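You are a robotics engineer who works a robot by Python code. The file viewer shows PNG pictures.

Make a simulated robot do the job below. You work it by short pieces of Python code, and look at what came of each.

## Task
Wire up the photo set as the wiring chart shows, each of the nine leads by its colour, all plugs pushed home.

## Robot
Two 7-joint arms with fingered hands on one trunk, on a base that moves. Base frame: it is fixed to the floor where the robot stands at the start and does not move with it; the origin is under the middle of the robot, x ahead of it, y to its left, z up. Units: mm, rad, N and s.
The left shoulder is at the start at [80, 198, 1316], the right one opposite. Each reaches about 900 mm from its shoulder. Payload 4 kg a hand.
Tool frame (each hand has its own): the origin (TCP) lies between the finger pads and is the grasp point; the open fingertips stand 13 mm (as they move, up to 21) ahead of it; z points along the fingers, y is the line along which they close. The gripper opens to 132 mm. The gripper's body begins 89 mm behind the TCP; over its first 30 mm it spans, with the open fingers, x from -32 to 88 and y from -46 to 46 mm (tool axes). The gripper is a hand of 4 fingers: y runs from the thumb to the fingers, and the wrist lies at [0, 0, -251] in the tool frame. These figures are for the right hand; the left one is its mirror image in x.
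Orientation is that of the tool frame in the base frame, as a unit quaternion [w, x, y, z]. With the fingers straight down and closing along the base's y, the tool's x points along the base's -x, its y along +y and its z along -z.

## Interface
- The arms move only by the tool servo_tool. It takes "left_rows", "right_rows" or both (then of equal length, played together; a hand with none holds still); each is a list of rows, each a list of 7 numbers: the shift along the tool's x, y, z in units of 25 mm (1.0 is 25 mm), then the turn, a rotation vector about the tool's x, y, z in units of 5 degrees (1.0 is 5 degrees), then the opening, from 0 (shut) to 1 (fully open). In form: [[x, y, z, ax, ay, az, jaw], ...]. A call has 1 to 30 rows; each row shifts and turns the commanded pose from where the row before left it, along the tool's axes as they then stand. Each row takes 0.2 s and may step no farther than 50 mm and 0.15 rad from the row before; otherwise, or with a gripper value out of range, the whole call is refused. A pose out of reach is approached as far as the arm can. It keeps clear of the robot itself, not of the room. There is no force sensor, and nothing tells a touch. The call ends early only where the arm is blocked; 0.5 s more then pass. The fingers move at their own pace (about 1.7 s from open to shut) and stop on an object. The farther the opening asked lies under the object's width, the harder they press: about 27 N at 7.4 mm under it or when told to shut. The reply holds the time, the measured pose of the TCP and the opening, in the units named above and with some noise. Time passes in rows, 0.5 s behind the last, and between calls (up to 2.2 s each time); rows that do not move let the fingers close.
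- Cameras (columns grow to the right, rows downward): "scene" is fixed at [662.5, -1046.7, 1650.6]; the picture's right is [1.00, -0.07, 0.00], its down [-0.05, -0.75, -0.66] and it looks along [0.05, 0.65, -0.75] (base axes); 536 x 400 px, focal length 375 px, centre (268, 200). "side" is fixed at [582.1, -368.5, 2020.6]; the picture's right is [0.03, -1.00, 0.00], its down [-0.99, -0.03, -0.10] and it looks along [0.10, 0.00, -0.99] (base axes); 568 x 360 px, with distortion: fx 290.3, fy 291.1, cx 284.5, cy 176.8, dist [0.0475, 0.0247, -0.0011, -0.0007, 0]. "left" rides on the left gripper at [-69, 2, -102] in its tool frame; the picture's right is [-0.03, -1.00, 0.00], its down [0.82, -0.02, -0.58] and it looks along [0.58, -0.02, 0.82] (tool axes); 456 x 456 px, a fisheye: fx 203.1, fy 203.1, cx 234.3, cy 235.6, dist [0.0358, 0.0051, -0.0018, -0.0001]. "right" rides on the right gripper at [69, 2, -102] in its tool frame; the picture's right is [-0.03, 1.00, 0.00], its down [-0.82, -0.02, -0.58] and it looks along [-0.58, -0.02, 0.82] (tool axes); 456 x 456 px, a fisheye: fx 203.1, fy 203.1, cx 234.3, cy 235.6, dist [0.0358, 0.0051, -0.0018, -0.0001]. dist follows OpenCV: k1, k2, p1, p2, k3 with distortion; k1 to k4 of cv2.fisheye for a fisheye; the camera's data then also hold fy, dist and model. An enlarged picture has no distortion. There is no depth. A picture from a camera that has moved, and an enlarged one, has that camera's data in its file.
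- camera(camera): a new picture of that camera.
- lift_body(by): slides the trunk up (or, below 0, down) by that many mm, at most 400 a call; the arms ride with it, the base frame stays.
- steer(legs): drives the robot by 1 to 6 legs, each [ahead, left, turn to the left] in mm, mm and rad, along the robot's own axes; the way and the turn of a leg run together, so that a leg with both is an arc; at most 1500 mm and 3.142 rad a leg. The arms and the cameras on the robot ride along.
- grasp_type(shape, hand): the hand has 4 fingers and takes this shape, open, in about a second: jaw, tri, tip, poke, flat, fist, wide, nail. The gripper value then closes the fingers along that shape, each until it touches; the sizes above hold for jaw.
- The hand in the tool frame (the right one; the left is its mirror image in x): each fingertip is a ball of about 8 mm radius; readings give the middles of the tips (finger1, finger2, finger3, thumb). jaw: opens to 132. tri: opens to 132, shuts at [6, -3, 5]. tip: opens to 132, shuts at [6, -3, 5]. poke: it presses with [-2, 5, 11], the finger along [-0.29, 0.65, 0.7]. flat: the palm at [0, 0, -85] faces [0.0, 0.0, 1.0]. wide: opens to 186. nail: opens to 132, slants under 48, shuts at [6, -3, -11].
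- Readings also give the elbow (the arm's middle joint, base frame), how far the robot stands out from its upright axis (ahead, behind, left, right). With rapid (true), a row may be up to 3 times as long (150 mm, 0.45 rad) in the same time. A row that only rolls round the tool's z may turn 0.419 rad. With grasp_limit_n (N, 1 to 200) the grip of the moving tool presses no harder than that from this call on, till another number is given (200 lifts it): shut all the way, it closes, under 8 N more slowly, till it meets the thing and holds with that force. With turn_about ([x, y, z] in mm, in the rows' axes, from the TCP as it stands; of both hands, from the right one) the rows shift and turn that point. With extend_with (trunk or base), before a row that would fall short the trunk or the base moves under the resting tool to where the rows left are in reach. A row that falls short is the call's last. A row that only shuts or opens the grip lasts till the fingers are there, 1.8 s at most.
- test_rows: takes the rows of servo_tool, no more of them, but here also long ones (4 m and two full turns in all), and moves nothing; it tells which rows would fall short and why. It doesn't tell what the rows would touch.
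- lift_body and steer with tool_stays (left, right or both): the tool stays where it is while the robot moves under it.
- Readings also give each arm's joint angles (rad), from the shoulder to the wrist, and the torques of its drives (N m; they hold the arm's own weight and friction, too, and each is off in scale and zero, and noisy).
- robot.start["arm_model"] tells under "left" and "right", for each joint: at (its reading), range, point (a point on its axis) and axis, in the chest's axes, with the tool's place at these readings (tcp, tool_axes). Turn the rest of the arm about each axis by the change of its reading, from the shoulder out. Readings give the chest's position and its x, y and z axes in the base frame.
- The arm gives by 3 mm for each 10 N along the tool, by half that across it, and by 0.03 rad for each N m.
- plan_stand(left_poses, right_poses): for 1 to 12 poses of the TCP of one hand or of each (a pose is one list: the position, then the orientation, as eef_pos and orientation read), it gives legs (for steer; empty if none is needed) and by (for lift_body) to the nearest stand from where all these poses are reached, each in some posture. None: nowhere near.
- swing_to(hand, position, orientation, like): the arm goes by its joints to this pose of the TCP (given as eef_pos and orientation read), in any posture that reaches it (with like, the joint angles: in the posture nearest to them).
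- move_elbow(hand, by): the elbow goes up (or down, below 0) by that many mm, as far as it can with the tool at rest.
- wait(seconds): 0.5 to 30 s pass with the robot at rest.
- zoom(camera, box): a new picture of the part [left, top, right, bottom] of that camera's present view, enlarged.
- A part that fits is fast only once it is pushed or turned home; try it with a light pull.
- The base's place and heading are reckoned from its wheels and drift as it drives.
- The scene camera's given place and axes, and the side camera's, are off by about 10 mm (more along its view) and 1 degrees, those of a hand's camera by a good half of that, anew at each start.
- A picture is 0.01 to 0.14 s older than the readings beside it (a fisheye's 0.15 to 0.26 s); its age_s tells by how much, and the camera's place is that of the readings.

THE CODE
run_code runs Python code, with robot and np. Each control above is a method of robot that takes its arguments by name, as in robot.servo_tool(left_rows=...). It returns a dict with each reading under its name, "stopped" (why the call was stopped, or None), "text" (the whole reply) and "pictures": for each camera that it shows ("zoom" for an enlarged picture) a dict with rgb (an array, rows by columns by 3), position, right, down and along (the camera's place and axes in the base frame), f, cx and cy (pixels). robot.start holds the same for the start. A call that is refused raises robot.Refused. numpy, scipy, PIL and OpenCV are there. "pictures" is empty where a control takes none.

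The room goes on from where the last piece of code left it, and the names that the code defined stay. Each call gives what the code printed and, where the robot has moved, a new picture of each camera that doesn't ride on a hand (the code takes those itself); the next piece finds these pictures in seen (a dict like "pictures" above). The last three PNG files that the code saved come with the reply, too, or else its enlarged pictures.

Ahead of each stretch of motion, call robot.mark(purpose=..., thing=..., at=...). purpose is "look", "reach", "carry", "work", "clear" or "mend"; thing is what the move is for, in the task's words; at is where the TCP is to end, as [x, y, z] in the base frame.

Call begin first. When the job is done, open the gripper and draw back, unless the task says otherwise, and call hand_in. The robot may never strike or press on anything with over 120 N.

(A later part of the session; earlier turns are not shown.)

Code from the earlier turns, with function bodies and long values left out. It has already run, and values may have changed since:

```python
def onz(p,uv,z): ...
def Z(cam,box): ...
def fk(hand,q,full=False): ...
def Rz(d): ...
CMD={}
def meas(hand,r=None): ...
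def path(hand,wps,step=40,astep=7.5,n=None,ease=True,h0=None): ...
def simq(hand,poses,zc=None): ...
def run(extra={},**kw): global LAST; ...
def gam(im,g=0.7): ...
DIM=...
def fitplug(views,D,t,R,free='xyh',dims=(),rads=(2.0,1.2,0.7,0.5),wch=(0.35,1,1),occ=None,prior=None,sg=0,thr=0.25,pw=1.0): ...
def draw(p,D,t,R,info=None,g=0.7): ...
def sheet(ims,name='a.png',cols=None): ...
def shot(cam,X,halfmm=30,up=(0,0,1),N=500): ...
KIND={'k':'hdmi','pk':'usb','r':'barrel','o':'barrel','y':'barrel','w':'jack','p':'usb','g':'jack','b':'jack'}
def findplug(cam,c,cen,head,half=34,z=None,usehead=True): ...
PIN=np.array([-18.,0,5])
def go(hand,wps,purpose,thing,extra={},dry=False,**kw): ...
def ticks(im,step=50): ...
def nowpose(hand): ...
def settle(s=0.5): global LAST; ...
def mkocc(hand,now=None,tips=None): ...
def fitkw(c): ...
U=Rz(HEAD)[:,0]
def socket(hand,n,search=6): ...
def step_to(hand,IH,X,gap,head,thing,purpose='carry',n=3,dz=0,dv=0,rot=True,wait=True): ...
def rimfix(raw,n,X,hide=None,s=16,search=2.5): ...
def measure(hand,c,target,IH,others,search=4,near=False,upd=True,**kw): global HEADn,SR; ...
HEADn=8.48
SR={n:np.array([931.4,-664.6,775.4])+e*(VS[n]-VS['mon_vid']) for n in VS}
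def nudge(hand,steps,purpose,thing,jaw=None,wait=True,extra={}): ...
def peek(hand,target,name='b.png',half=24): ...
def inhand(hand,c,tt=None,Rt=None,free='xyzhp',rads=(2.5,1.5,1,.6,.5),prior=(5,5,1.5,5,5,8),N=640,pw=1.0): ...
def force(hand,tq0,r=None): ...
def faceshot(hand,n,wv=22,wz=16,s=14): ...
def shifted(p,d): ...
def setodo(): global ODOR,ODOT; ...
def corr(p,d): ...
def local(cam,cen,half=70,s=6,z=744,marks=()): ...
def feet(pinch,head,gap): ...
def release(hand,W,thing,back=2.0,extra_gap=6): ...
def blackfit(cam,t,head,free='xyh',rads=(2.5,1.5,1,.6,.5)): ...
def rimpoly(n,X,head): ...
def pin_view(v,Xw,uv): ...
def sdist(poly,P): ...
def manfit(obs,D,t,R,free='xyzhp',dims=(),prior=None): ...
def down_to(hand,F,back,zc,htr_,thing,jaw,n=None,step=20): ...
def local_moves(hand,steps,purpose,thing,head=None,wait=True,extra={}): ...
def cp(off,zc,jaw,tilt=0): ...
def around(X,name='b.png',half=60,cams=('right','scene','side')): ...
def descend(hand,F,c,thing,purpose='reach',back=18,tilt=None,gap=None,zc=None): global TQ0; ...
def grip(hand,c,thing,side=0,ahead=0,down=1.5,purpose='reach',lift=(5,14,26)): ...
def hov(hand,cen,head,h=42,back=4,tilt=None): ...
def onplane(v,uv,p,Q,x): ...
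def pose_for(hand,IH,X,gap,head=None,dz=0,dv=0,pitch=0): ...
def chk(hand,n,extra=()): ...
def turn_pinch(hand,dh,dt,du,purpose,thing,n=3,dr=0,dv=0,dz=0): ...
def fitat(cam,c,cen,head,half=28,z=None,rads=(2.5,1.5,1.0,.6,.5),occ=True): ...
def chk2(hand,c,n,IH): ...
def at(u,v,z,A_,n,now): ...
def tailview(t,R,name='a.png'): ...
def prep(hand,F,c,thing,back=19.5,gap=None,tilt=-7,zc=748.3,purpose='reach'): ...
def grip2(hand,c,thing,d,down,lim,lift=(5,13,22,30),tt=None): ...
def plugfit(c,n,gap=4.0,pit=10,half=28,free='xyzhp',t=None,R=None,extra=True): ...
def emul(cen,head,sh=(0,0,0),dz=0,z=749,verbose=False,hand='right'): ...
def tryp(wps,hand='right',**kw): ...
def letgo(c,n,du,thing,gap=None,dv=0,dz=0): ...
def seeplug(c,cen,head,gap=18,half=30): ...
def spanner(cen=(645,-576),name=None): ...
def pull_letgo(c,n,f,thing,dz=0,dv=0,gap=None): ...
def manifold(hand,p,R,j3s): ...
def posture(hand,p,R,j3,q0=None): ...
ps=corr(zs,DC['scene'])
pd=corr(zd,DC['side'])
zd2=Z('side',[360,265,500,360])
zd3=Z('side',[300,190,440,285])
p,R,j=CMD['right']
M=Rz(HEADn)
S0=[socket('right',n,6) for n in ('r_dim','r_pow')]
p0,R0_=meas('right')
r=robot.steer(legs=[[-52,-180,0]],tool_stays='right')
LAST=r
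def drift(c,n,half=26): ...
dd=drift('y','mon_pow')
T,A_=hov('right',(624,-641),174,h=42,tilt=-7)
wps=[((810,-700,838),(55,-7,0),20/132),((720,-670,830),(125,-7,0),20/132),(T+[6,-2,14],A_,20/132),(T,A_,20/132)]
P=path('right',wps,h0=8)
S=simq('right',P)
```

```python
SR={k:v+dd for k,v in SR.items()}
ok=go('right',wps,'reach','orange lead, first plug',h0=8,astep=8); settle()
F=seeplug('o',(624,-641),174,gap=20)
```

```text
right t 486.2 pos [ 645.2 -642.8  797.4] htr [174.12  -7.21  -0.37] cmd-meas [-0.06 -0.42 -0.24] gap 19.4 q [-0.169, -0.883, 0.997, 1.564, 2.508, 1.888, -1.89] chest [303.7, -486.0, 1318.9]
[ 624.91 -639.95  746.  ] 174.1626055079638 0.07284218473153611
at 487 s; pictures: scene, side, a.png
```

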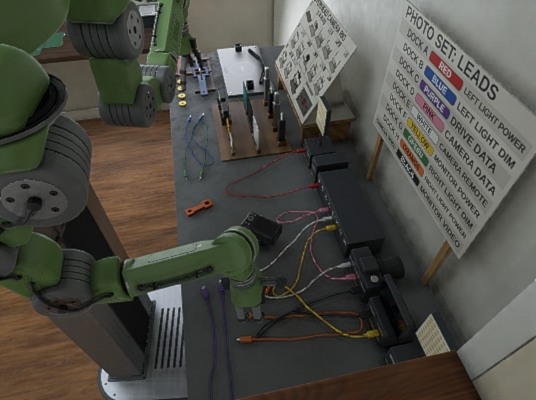

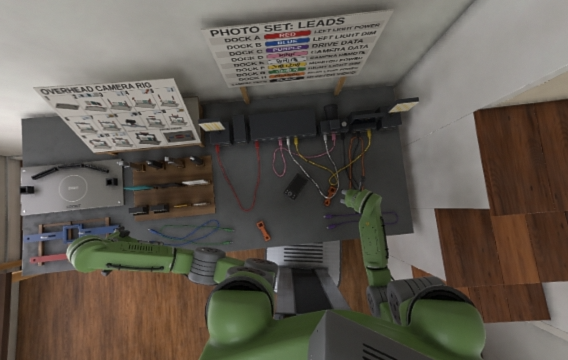

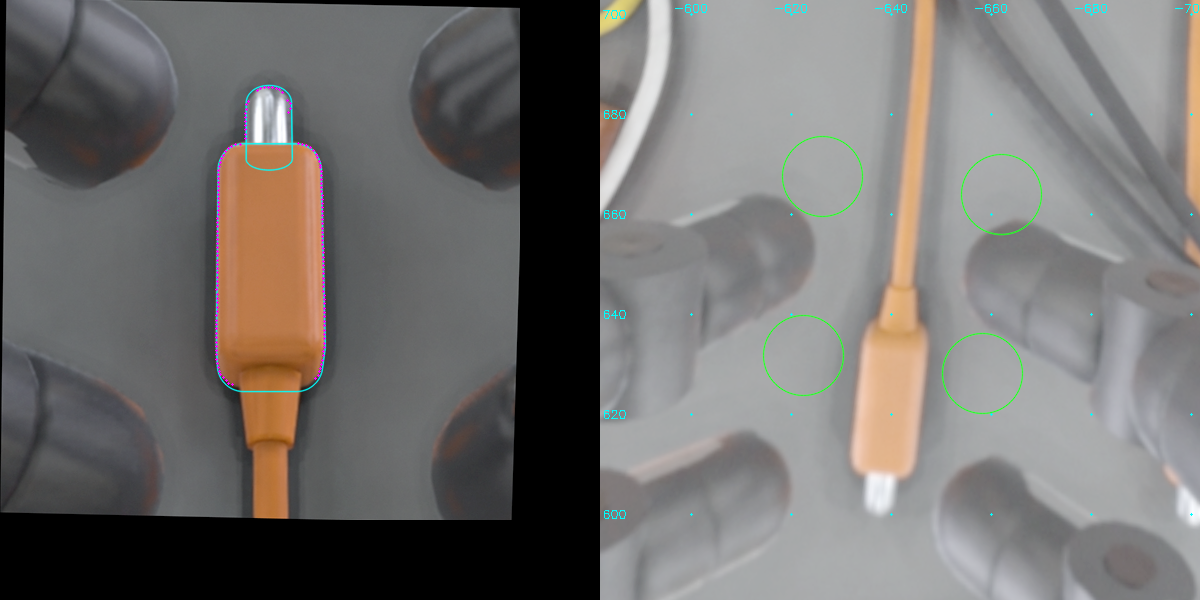

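```python
F2,d=prep('right',F,'o','orange lead, first plug',gap=20,back=20)
```

```text
right t 488.1 pos [ 647.3 -643.7  756.9] htr [174.14  -7.    -0.13] cmd-meas [ 0.54 -0.99 -0.33] gap 19.8 q [-0.162, -0.808, 0.902, 1.487, 2.564, 1.766, -1.834] chest [303.4, -485.7, 1318.9]
force [-0.26 -0.88 -2.03]
to go (ahead,left,up) [-0.23  0.98 -4.64] head 0.7413520694177862 [[18.8, 17.7, 4.7], [-17.0, 18.7, 4.7], [-18.5, -16.8, 4.8], [18.6, -17.5, 4.2]]
at 489 s; pictures: scene, side, a.png
```

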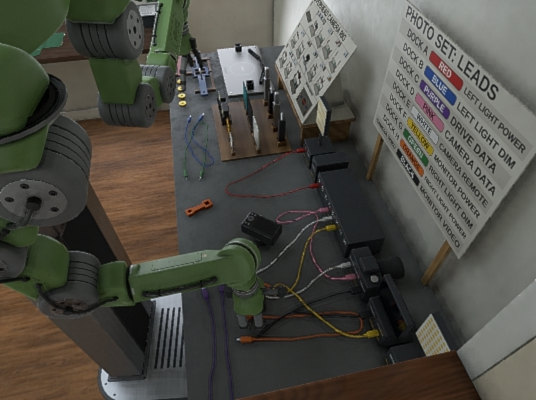

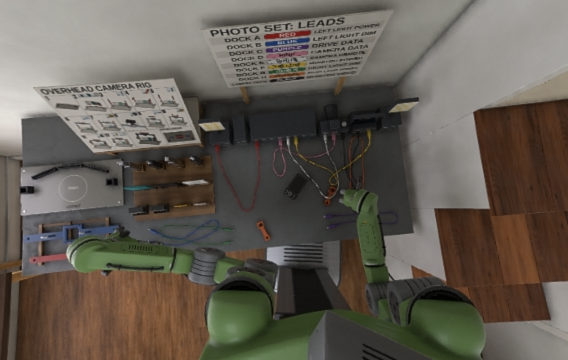

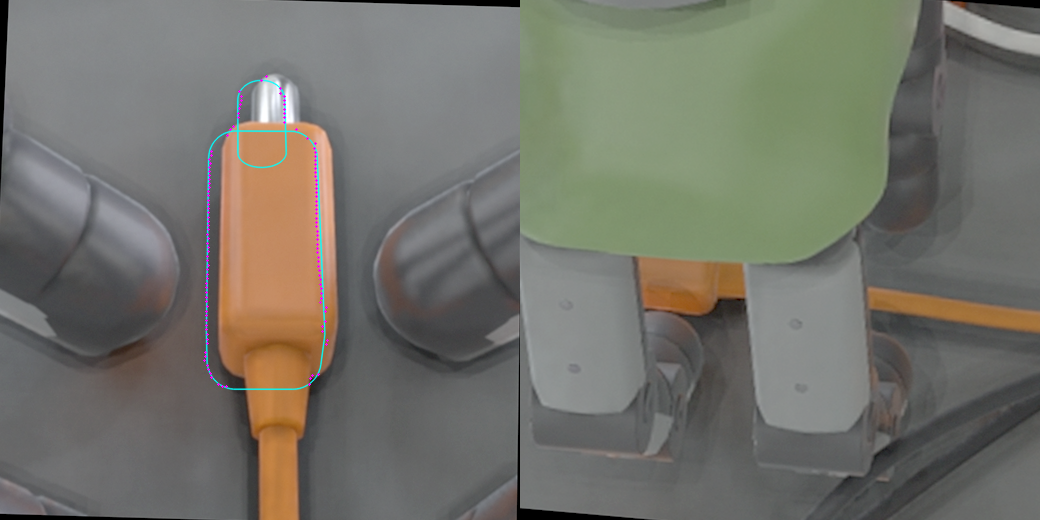

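```python
def refit(c,F2,sh,back=20):
    F3=fitat('right',c,F2['cen']+F2['R']@np.r_[sh,0],F2['head'],rads=(.8,.6,.5)); p,Q=nowpose('right')
    d=F3['R'].T@(F3['t']+F3['R']@[-back,0,0]-(p+Q@PIN)); print('to go',d,F3['inf']['rms']); sheet([draw(F3['v'],F3['D'],F3['t'],F3['R'],F3['inf'],0.6)],'b.png'); return F3,d
F3,d=refit('o',F2,(1.2,-1.4))
if abs(d[1])<1 and abs(d[0])<2.5: IH=grip2('right','o','orange lead, first plug',d,3.0,200)
```

```text
to go [ 1.07 -0.34 -4.64] 0.07474164705295724
right t 489.6 pos [ 647.7 -642.2  756.1] htr [174.02  -6.77  -0.12] cmd-meas [-0.89 -2.04 -2.53] gap 20.0 q [-0.164, -0.803, 0.901, 1.484, 2.564, 1.768, -1.834] chest [301.6, -484.3, 1318.7]
force [  0.56   0.36 -11.67]
right t 491.1 pos [ 647.2 -643.   755.4] htr [174.01  -6.76  -0.24] cmd-meas [-0.39 -1.24 -1.83] gap 1.2 q [-0.166, -0.803, 0.899, 1.484, 2.567, 1.765, -1.833] chest [301.8, -484.4, 1318.7]
force [-0.17 -0.18 -5.54] [[17.9, 4.3, 3.5], [-18.3, 11.3, 4.1], [-17.8, -10.0, 3.3], [18.0, -4.5, 4.2]]
right t 492.8 pos [ 645.9 -644.7  783.5] htr [174.02  -6.88  -0.13] cmd-meas [0.91 0.46 0.07] gap 1.3 q [-0.161, -0.855, 0.962, 1.539, 2.524, 1.852, -1.88] chest [302.0, -485.7, 1319.6]
[[17.9, 4.3, 3.5], [-18.3, 11.3, 4.1], [-17.8, -10.0, 3.3], [18.0, -4.5, 4.2]]
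in hand [-39.43   0.93   5.97] hpr [ 0.42  5.17 -0.07] sd [0.43 0.05 0.49 0.28 0.92] rms 0.062 95
at 493 s; pictures: scene, side, b.png, a.png
```

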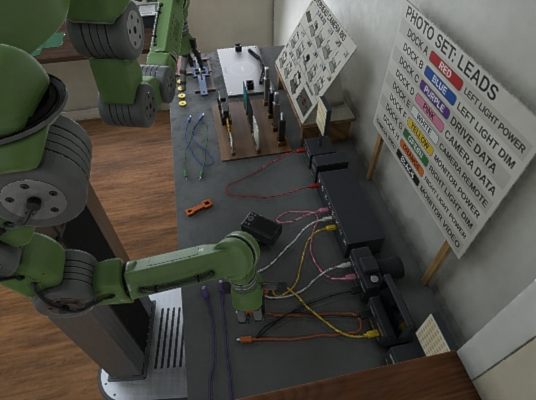

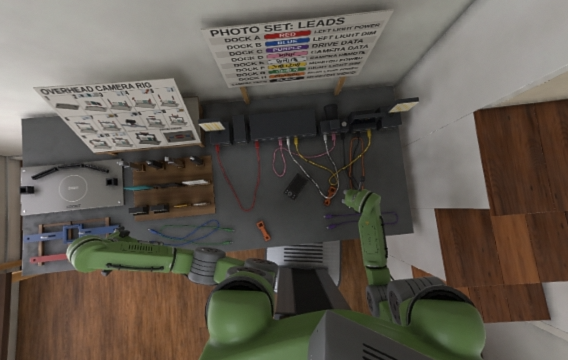

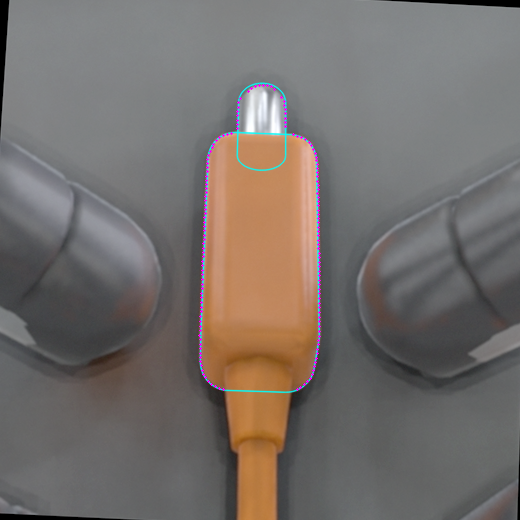

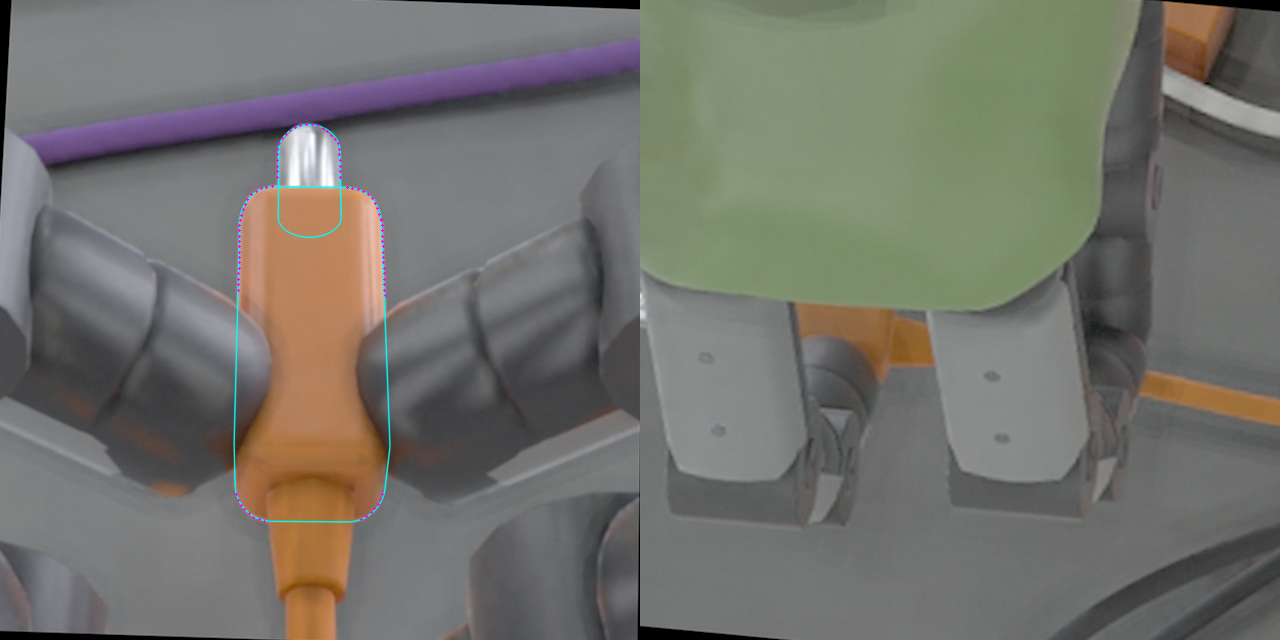

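```python
wps=[((655,-630,850),(158,-7,0),0),((700,-580,900),(118,-7,0),0),((765,-530,900),(75,-6,0),0)]
ok=go('right',wps,'carry','orange lead, plug to dock H',step=30,h0=174)
sheet([gam(shot('scene',np.array([740,-600,790.]),170,(0,0,1),N=800)['rgb'],0.6),gam(shot('side',np.array([740,-600,770.]),170,(1,0,0),N=800)['rgb'],0.7)],'a.png')
```

```text
right t 496.3 pos [ 764.9 -530.8  899.5] htr [74.88 -6.1   0.34] cmd-meas [0.1 0.8 0.5] gap 1.2 q [-0.417, -0.159, 1.052, 1.033, 1.951, 2.648, -0.44] chest [304.7, -484.9, 1320.9]
at 496 s; pictures: scene, side, a.png
```

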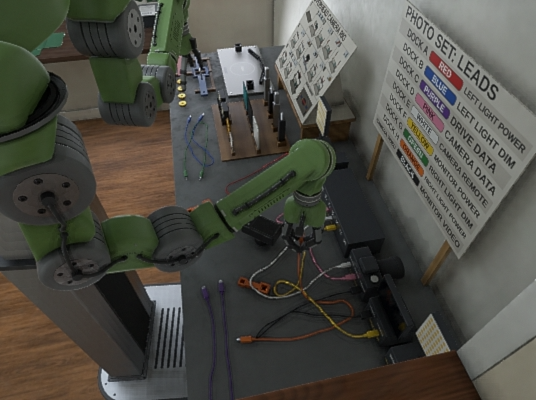

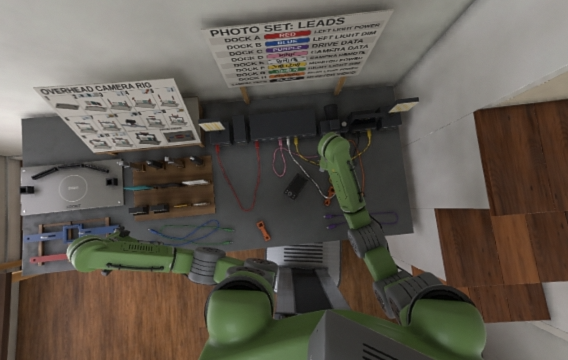

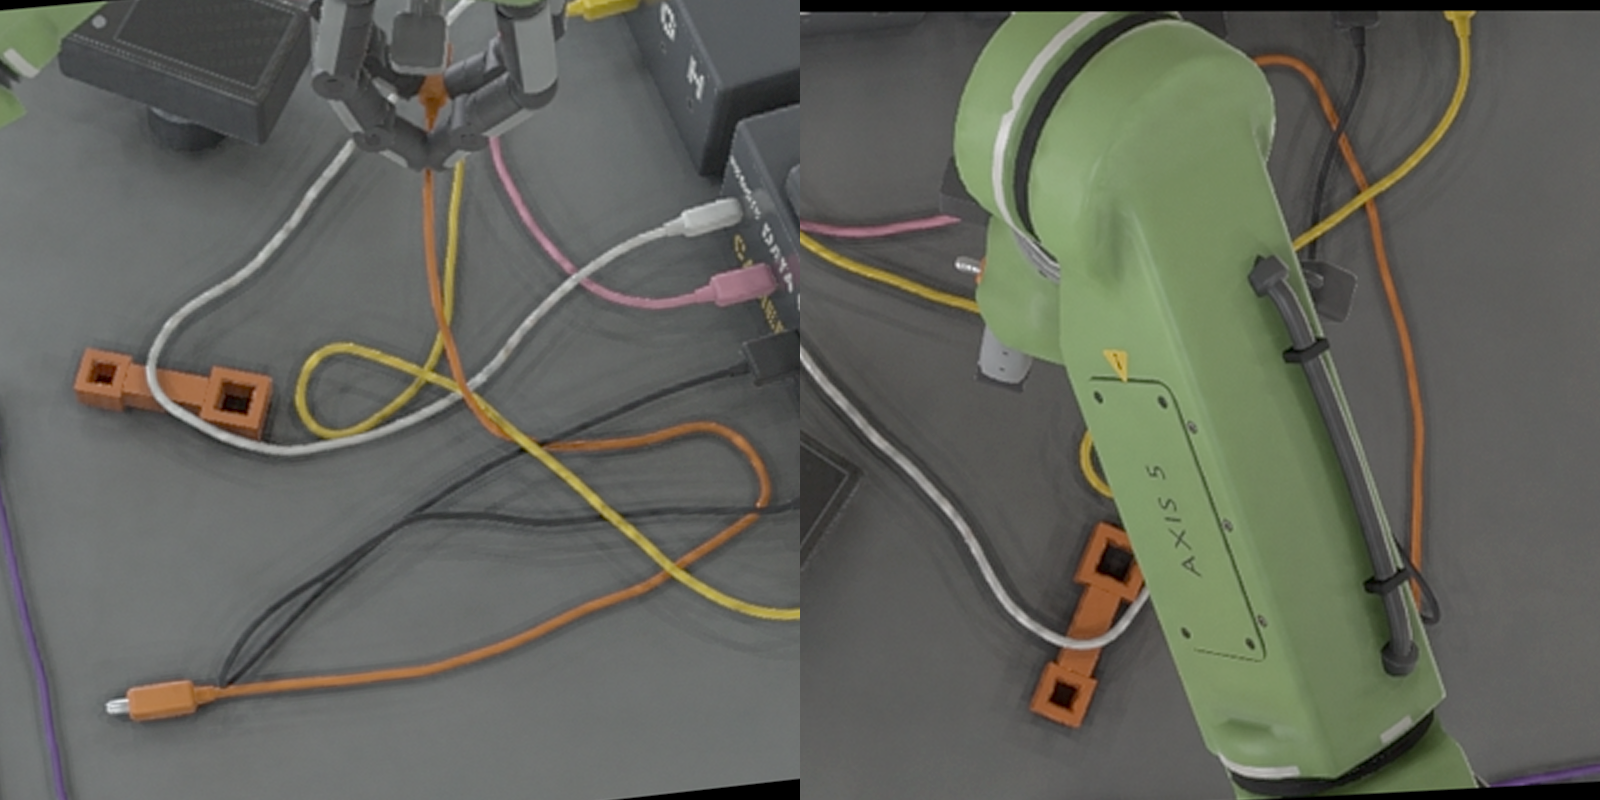

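```python
T,A_=pose_for('right',IH,SR['H'],17); print(T,A_)
wps=[((805,-490,865),(38,-6,0),0),(T+[-4,-1,28],(14,-5,0),0),(T,A_,0)]
ok=go('right',wps,'carry','orange lead, plug to dock H',step=28); settle()
I=measure('right','o','H',IH,['G'],rads=(1.2,.7,.5,.4),prior=(5,5,1,5,2,4),pw=0.01)
```

```text
[ 836.65 -473.2   784.5 ] [ 8.03 -5.17  0.03]
right t 499.0 pos [ 836.8 -472.5  784.3] htr [ 7.81 -5.27  0.13] cmd-meas [-0.15 -0.7   0.2 ] gap 1.2 q [-0.407, 0.508, 0.147, 0.944, 2.466, 2.079, 1.15] chest [305.1, -484.7, 1320.9]
in hand [-39.19   0.87   5.79] hpr [ 0.04  5.13 -0.04] sd [0.47 0.08 0.45 0.42 1.66] rms 0.037 92
[('H', 0.94, [7.69, 7.72]), ('G', 0.94, [5.84, 5.81])]
row [ 901.87 -461.94  774.74] head 8.67 roll -0.01 sd [0.51 0.09 0.49 0.41 0.2 ] res [0.1, 0.2]
socket-tip (u,v,z) [17.82 -0.99 -0.46] plug hpr [-0.64 -0.16 -0.02] hand [ 7.99 -5.29  0.02]
at 500 s; pictures: scene, side, a.png
```

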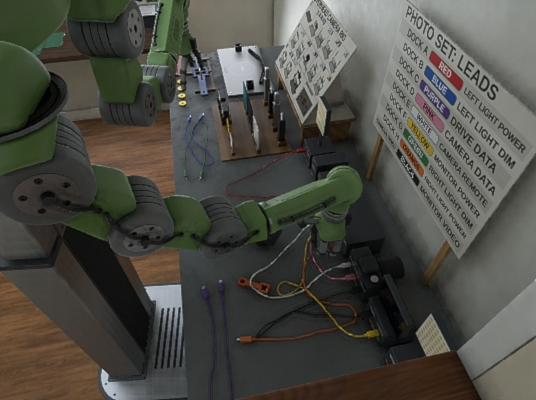

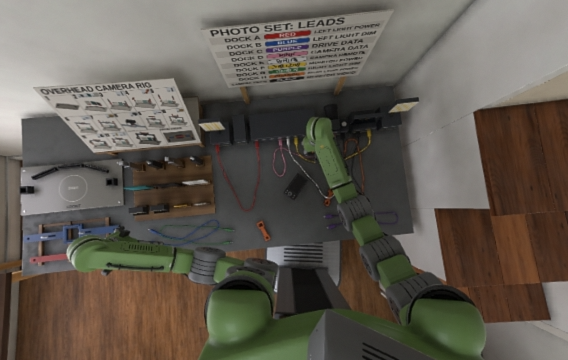

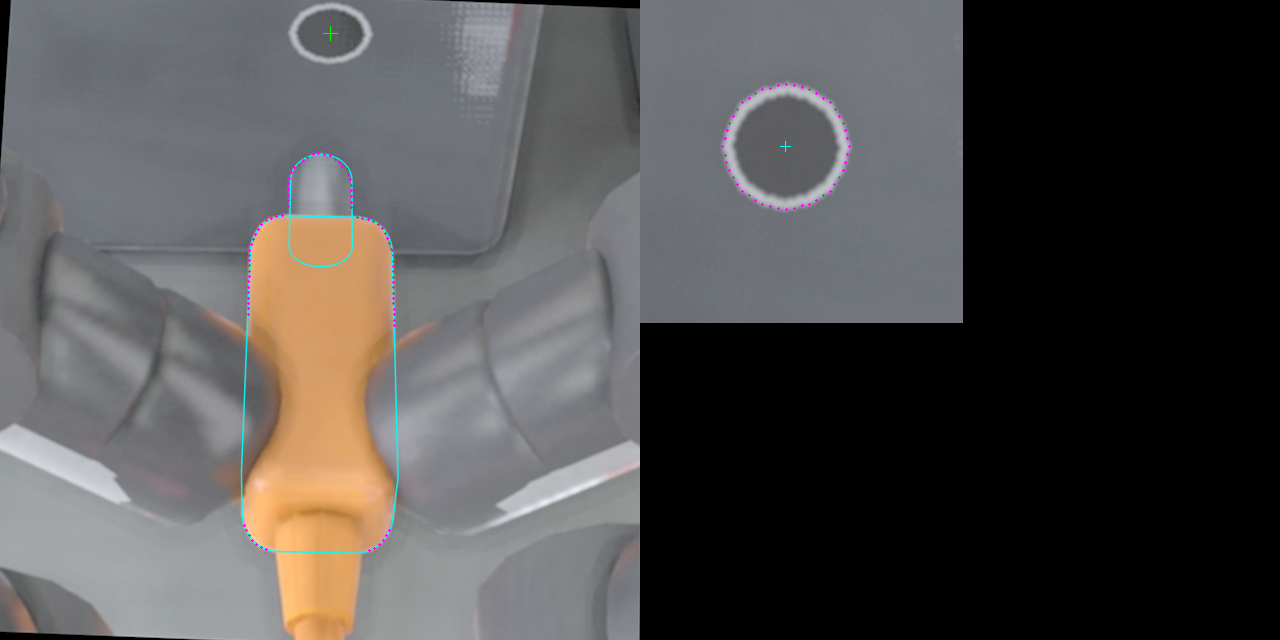

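```python
step_to('right',I,SR['H'],2.5,HEADn,'orange lead, plug to dock H',dz=0.4)
I=measure('right','o','H',I,['G'],near=True,rads=(1.2,.7,.5,.4),prior=(5,5,1,5,2,4),pw=0.01)
```

```text
moved by [15.36  0.8  -0.19] to htr [ 8.67 -5.01  0.05]
in hand [-39.05   0.87   5.66] hpr [ 0.1   4.96 -0.04] sd [0.47 0.08 0.45 0.41 1.64] rms 0.033 92
[('H', 1, [7.9, 8.09])]
row [ 899.99 -463.03  775.  ] head 8.45 roll 0.0 sd [0.92 0.12 1.   1.   0.2 ] res [0.0]
socket-tip (u,v,z) [ 2.79  0.01 -1.59] plug hpr [ 0.13  0.08 -0.13] hand [ 8.48 -4.88 -0.1 ]
at 502 s; pictures: scene, side, a.png
```

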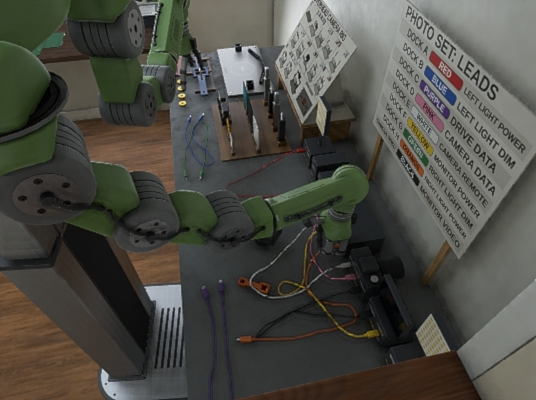

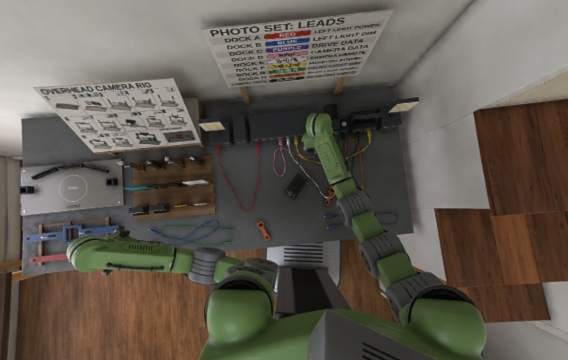

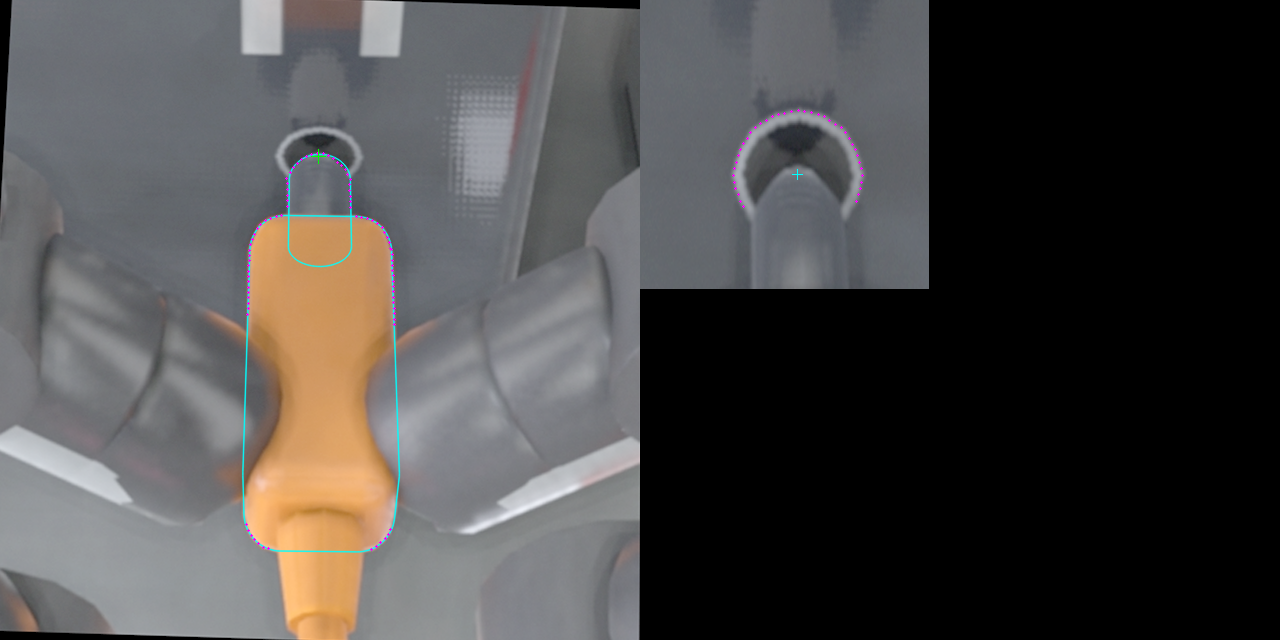

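```python
TQ0=np.array(LAST['right_joint torques'])
nudge('right',[(0.7,0,-0.7),(2.7,0,-0.7),(5,0,-0.7),(7,0,-0.7)],'work','orange lead, plug into dock H')
I2=chk2('right','o','H',I)
```

```text
right t 503.3 pos [ 858.3 -471.1  783.7] htr [ 8.49 -4.95 -0.09] cmd-meas [ 0.63 -0.27 -0.09] gap 0.9 q [-0.396, 0.621, 0.086, 0.831, 2.512, 1.983, 1.18] chest [304.0, -485.3, 1321.7]
torq [-0.24, 19.79, 12.99, 5.54, -0.26, -0.62, -0.09] tips [[17.9, 4.3, 3.5], [-18.3, 11.3, 4.1], [-18.4, -10.0, 4.7], [18.0, -4.5, 4.2]]
force [ 5.15  0.37 -0.  ]
in hand [-38.65   0.66   5.51] hpr [ 0.05  5.22 -0.04] sd [0.66 0.08 0.54 0.41 2.63] rms 0.035 85
socket-body [ 7.47 -0.48 -0.54] plug hpr [ 0.07  0.21 -0.18]
at 503 s; pictures: scene, side, a.png
```

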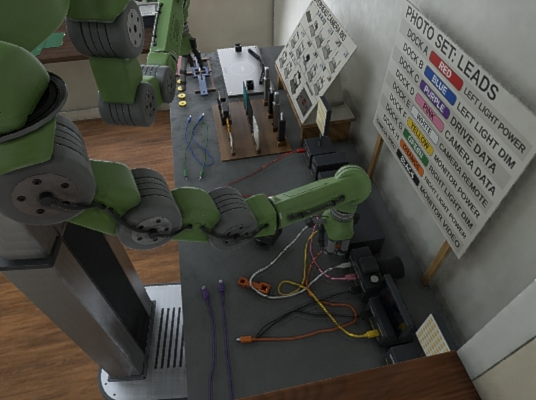

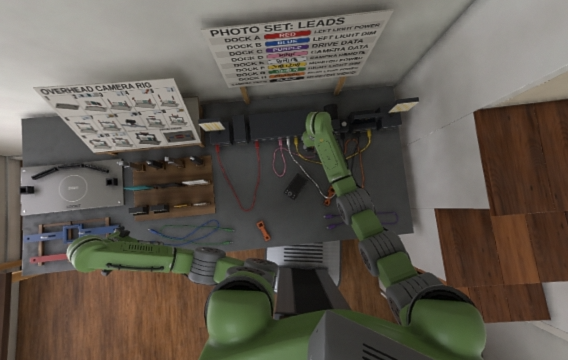

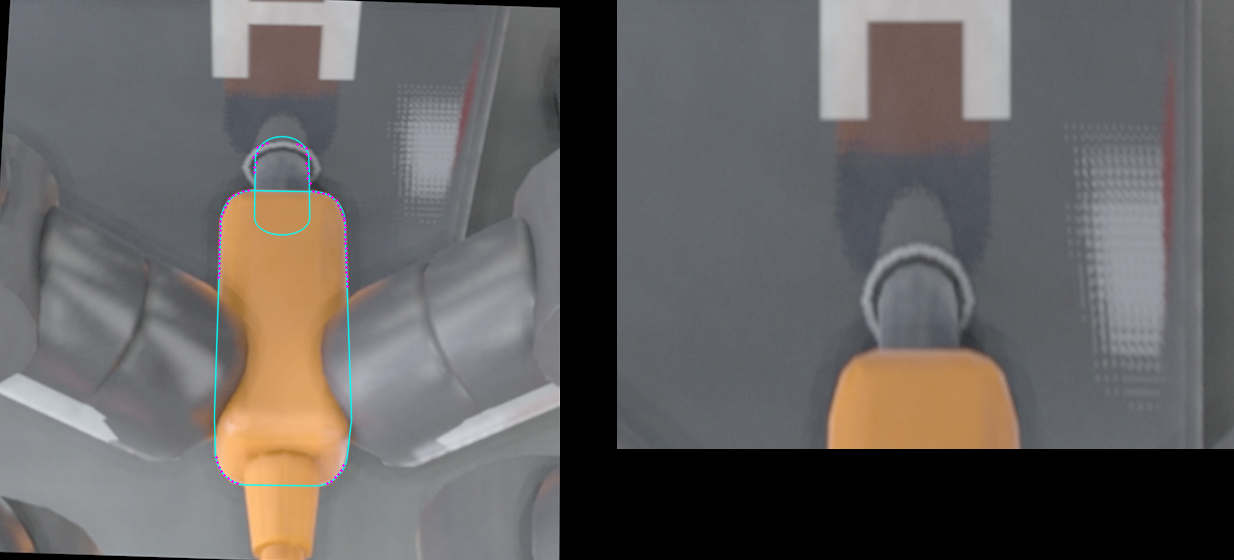

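```python
nudge('right',[(3,0,0.2),(6,0,0.4),(9.2,0,0.6),(12,0,0.8),(14.2,0,1.0)],'work','orange lead, plug home in dock H')
I2=chk2('right','o','H',I2)
```

```text
right t 505.2 pos [ 864.2 -469.1  783.3] htr [ 8.27 -5.51  0.05] cmd-meas [ 8.78 -0.18  1.31] gap 0.9 q [-0.391, 0.698, 0.042, 0.749, 2.541, 1.93, 1.204] chest [301.2, -485.0, 1322.1]
torq [0.83, 25.02, 16.83, 8.59, -0.92, -3.48, 0.01] tips [[17.9, 4.3, 3.5], [-18.3, 11.3, 4.1], [-18.4, -10.0, 4.7], [18.0, -4.5, 4.2]]
force [19.11  1.55 -4.49]
in hand [-37.76   0.44   5.19] hpr [-0.25  5.87 -0.01] sd [0.62 0.08 0.52 0.36 2.75] rms 0.038 66
socket-body [-1.12 -0.32 -0.3 ] plug hpr [-0.34  0.43 -0.1 ]
at 505 s; pictures: scene, side, a.png
```

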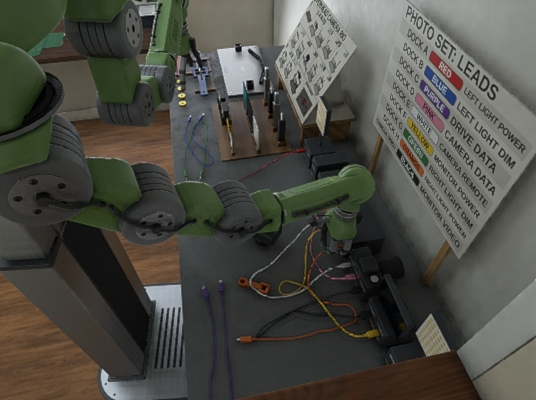

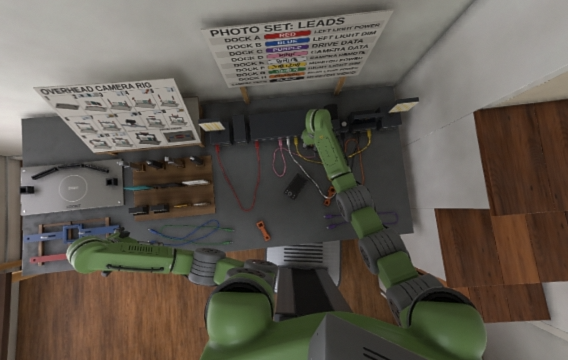

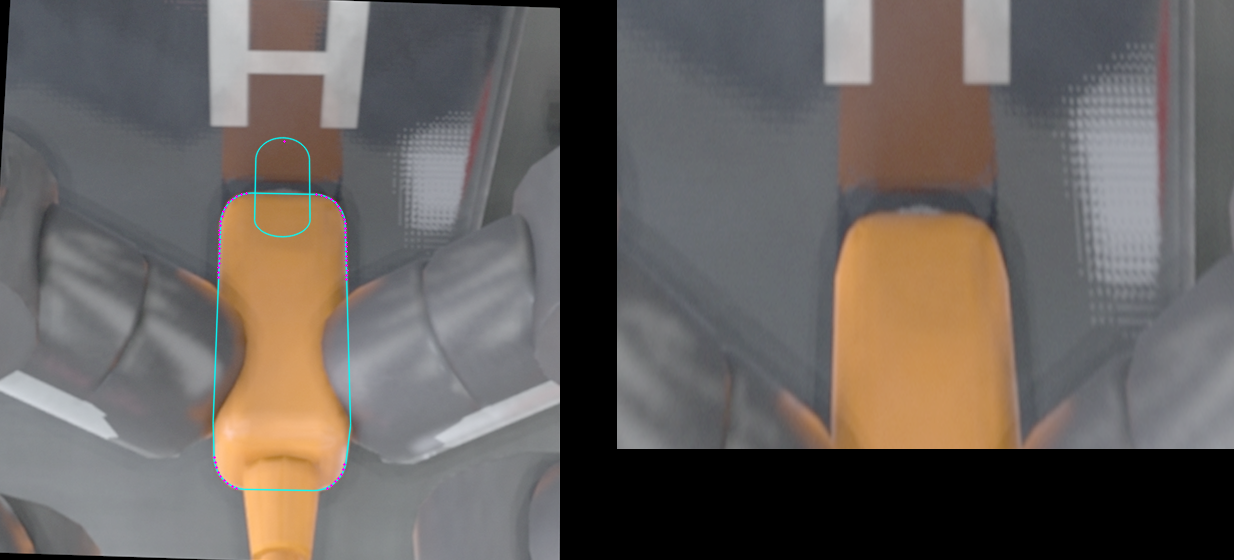

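```python
nudge('right',[(0.8,0,0.6),(1.6,0,1.1)],'work','orange lead, plug home in dock H')
I2=chk2('right','o','H',I2)
```

```text
right t 506.3 pos [ 865.4 -469.7  784.2] htr [ 8.27 -5.64 -0.05] cmd-meas [9.16 0.65 1.51] gap 0.9 q [-0.391, 0.709, 0.038, 0.74, 2.543, 1.929, 1.206] chest [300.9, -485.2, 1322.1]
torq [1.01, 26.53, 18.26, 9.23, -0.83, -3.78, -0.07] tips [[17.9, 4.3, 3.5], [-18.3, 11.3, 4.1], [-18.4, -10.0, 4.7], [18.0, -4.5, 4.2]]
force [20.67  2.08 -3.51]
in hand [-37.49   0.4    5.71] hpr [-0.18  4.77 -0.01] sd [0.62 0.08 0.52 0.32 2.53] rms 0.038 65
socket-body [-1.52 -0.35  1.09] plug hpr [-0.4  -0.85 -0.23]
at 506 s; pictures: scene, side, a.png
```

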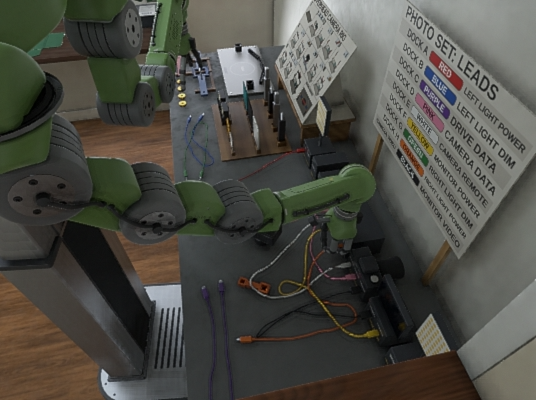

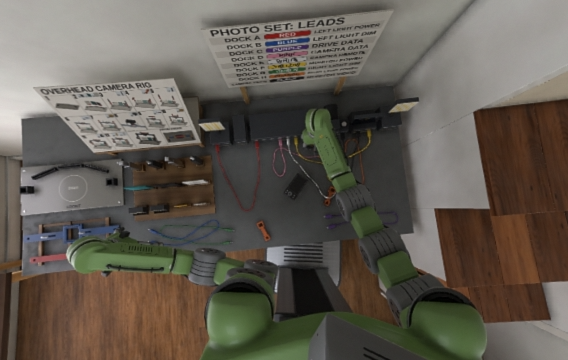

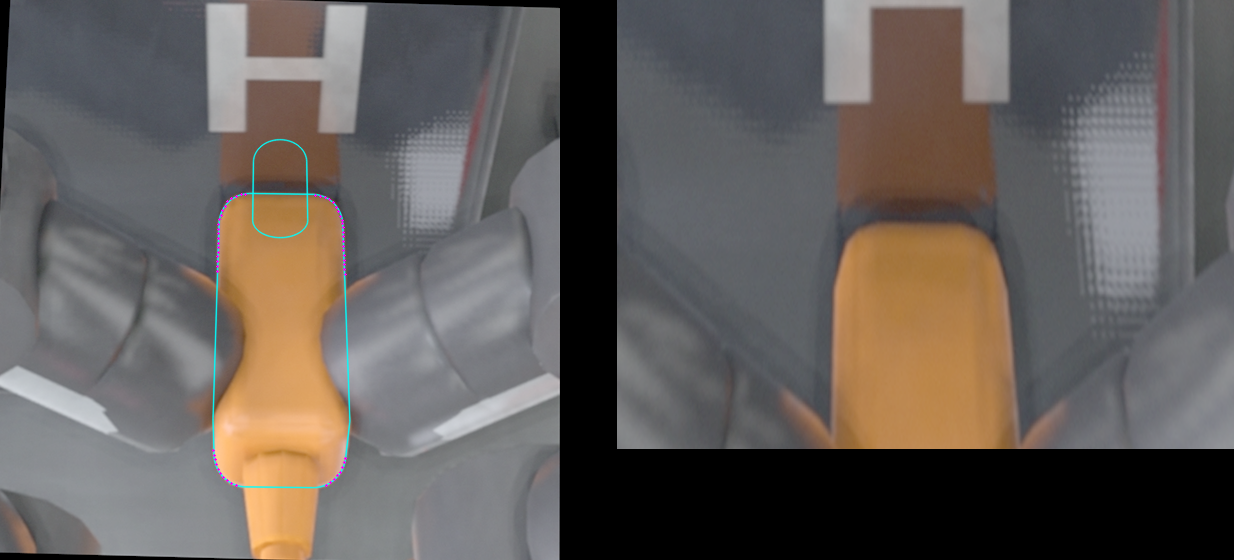

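```python
pull_letgo('o','H',22,'orange lead, plug in dock H',dz=-1.5)
F=findplug('scene','o',(621,-700),180); print(F['cen'],F['head'],F['inf']['rms'])
sheet([gam(local('scene',np.array([650,-700,744.]),70,5,marks=feet((F['t']+F['R']@[-20,0,0]),F['head'],19)),0.55),gam(shot('scene',np.array([650,-700,750.]),60,(0,0,1),N=700)['rgb'],0.55)],'b.png')
```

```text
right t 507.7 pos [ 864.7 -469.6  784.8] htr [ 8.49 -4.84 -0.1 ] cmd-meas [-3.57 -1.44 -0.59] gap 0.9 q [-0.396, 0.635, 0.082, 0.819, 2.513, 1.974, 1.183] chest [305.4, -486.1, 1320.4]
torq [-1.67, 15.95, 9.99, 3.41, 0.43, 1.15, -0.17] tips [[17.9, 4.3, 3.5], [-18.3, 11.3, 4.1], [-18.4, -10.0, 4.7], [18.0, -4.5, 4.2]]
pull [-3.24  0.89  0.85]
right t 509.9 pos [ 864.7 -469.6  784.7] htr [ 8.49 -4.95 -0.09] cmd-meas [-1.59 -1.15 -0.49] gap 15.5 q [-0.394, 0.644, 0.077, 0.808, 2.519, 1.967, 1.187] chest [306.4, -485.4, 1321.9]
torq [-1.08, 16.8, 11.06, 4.34, 0.1, 0.49, -0.07] tips [[18.7, 16.1, 5.0], [-17.8, 15.8, 5.1], [-18.5, -16.9, 4.9], [17.9, -15.9, 5.7]]
force [-0.22  0.44  0.5 ]
[ 621.98 -700.41  746.  ] 178.71341808341663 0.08868114993819529
at 510 s; pictures: scene, side, a.png, b.png
```

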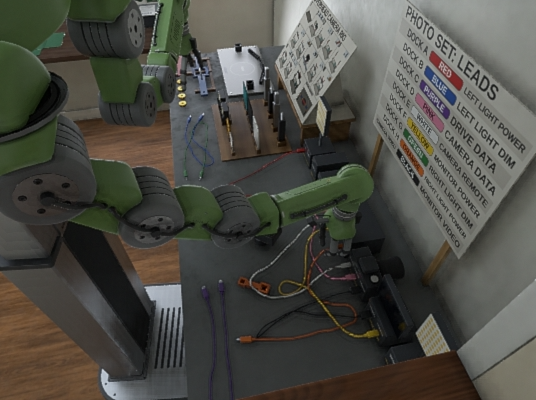

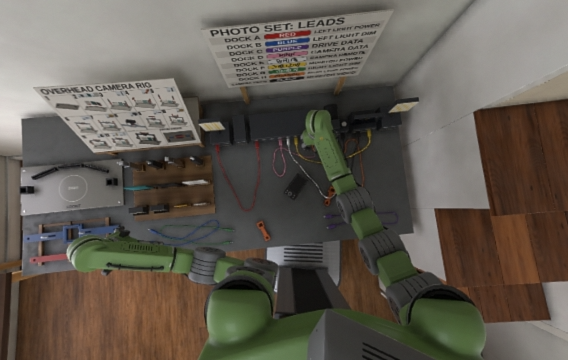

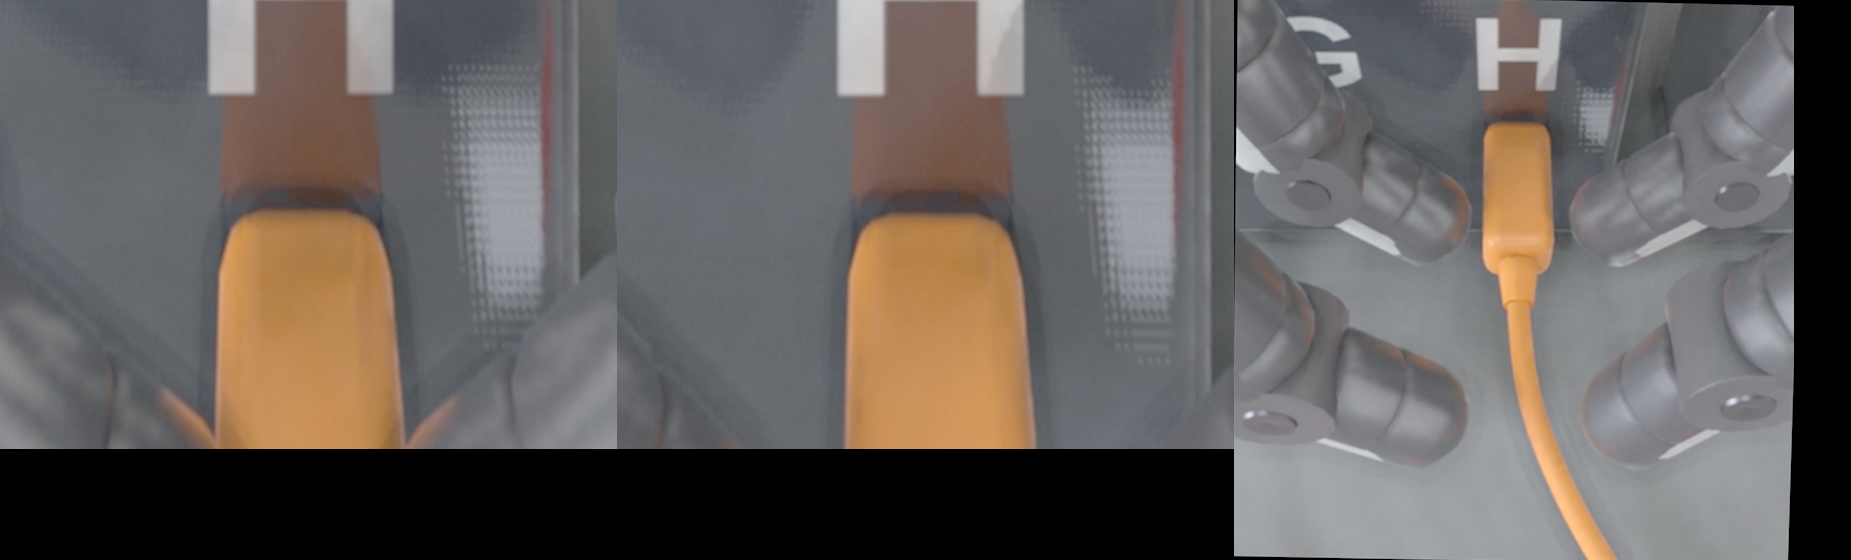

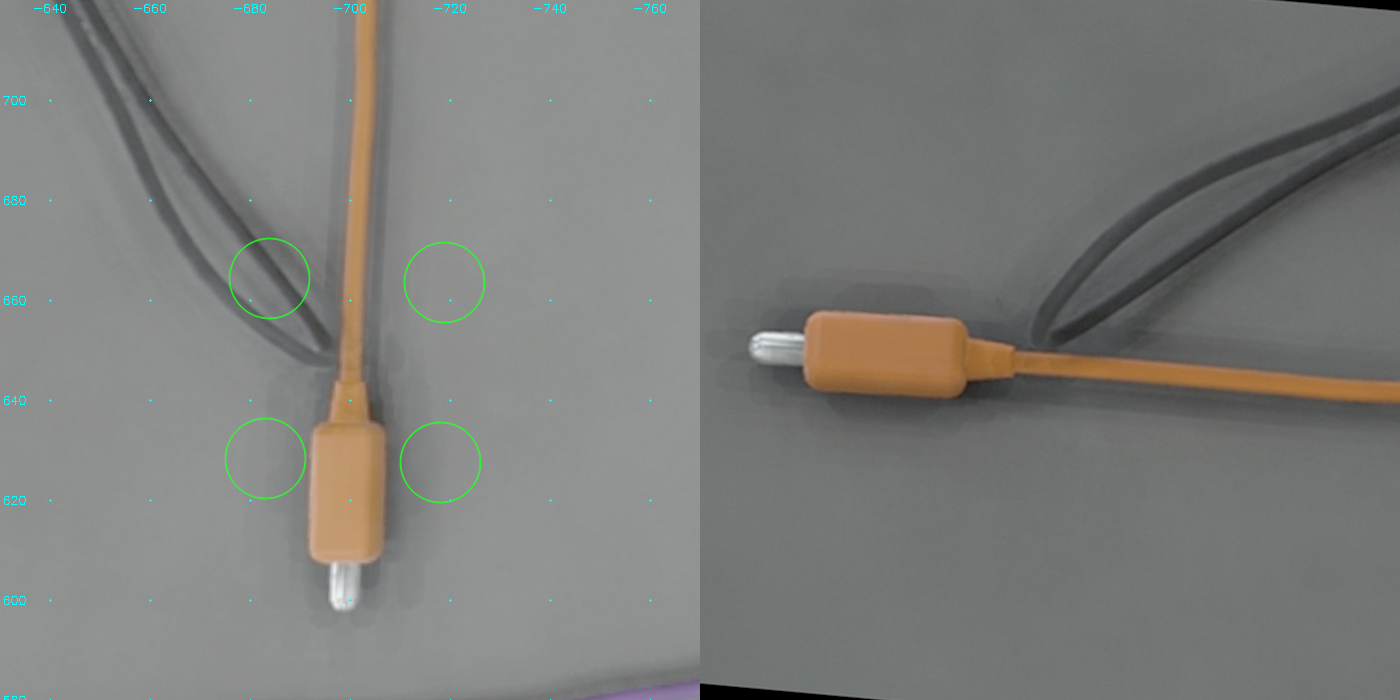

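```python
p,R,j=CMD['right']; M=Rz(HEADn)
robot.mark(purpose='clear',thing='orange lead, plug in dock H',at=[float(x) for x in p+M@[-4,0,33]])
run(right=[(p+M@[-1,0,14],R,j),(p+M@[-4,0,33],R,j)])
T,A_=hov('right',F['cen'],F['head'],h=52,tilt=-7)
wps=[((825,-500,842),(25,-6,0),20/132),((735,-610,845),(110,-7,0),20/132),(T+[6,6,14],A_,20/132),(T,A_,20/132)]
P=path('right',wps,h0=8); S=simq('right',P); print(S[-1].round(2))
ok=go('right',wps,'reach','orange lead, second plug',h0=8,astep=8); settle()
F=seeplug('o',F['cen'],F['head'],gap=19)
vr=shot('right',np.array([665,-690,752.]),50,(-1,0,0),N=700); vs=shot('scene',np.array([665,-690,752.]),50,(0,0,1),N=700)
sheet([ticks(gam(vr['rgb'],0.55)),ticks(gam(vs['rgb'],0.55))],'b.png')
```

```text
[ 0.1  -0.87  0.95  1.64  2.53  1.94 -2.26  0.  ]
right t 516.6 pos [ 646.5 -698.7  807.5] htr [178.61  -6.99  -0.2 ] cmd-meas [-3.27 -2.19 -0.34] gap 18.0 q [0.086, -0.869, 0.955, 1.627, 2.522, 1.939, -2.248] chest [303.1, -485.7, 1321.2]
[ 622.78 -699.82  746.  ] 178.9326443271268 0.06871556814749606
at 517 s; pictures: scene, side, a.png, b.png
```

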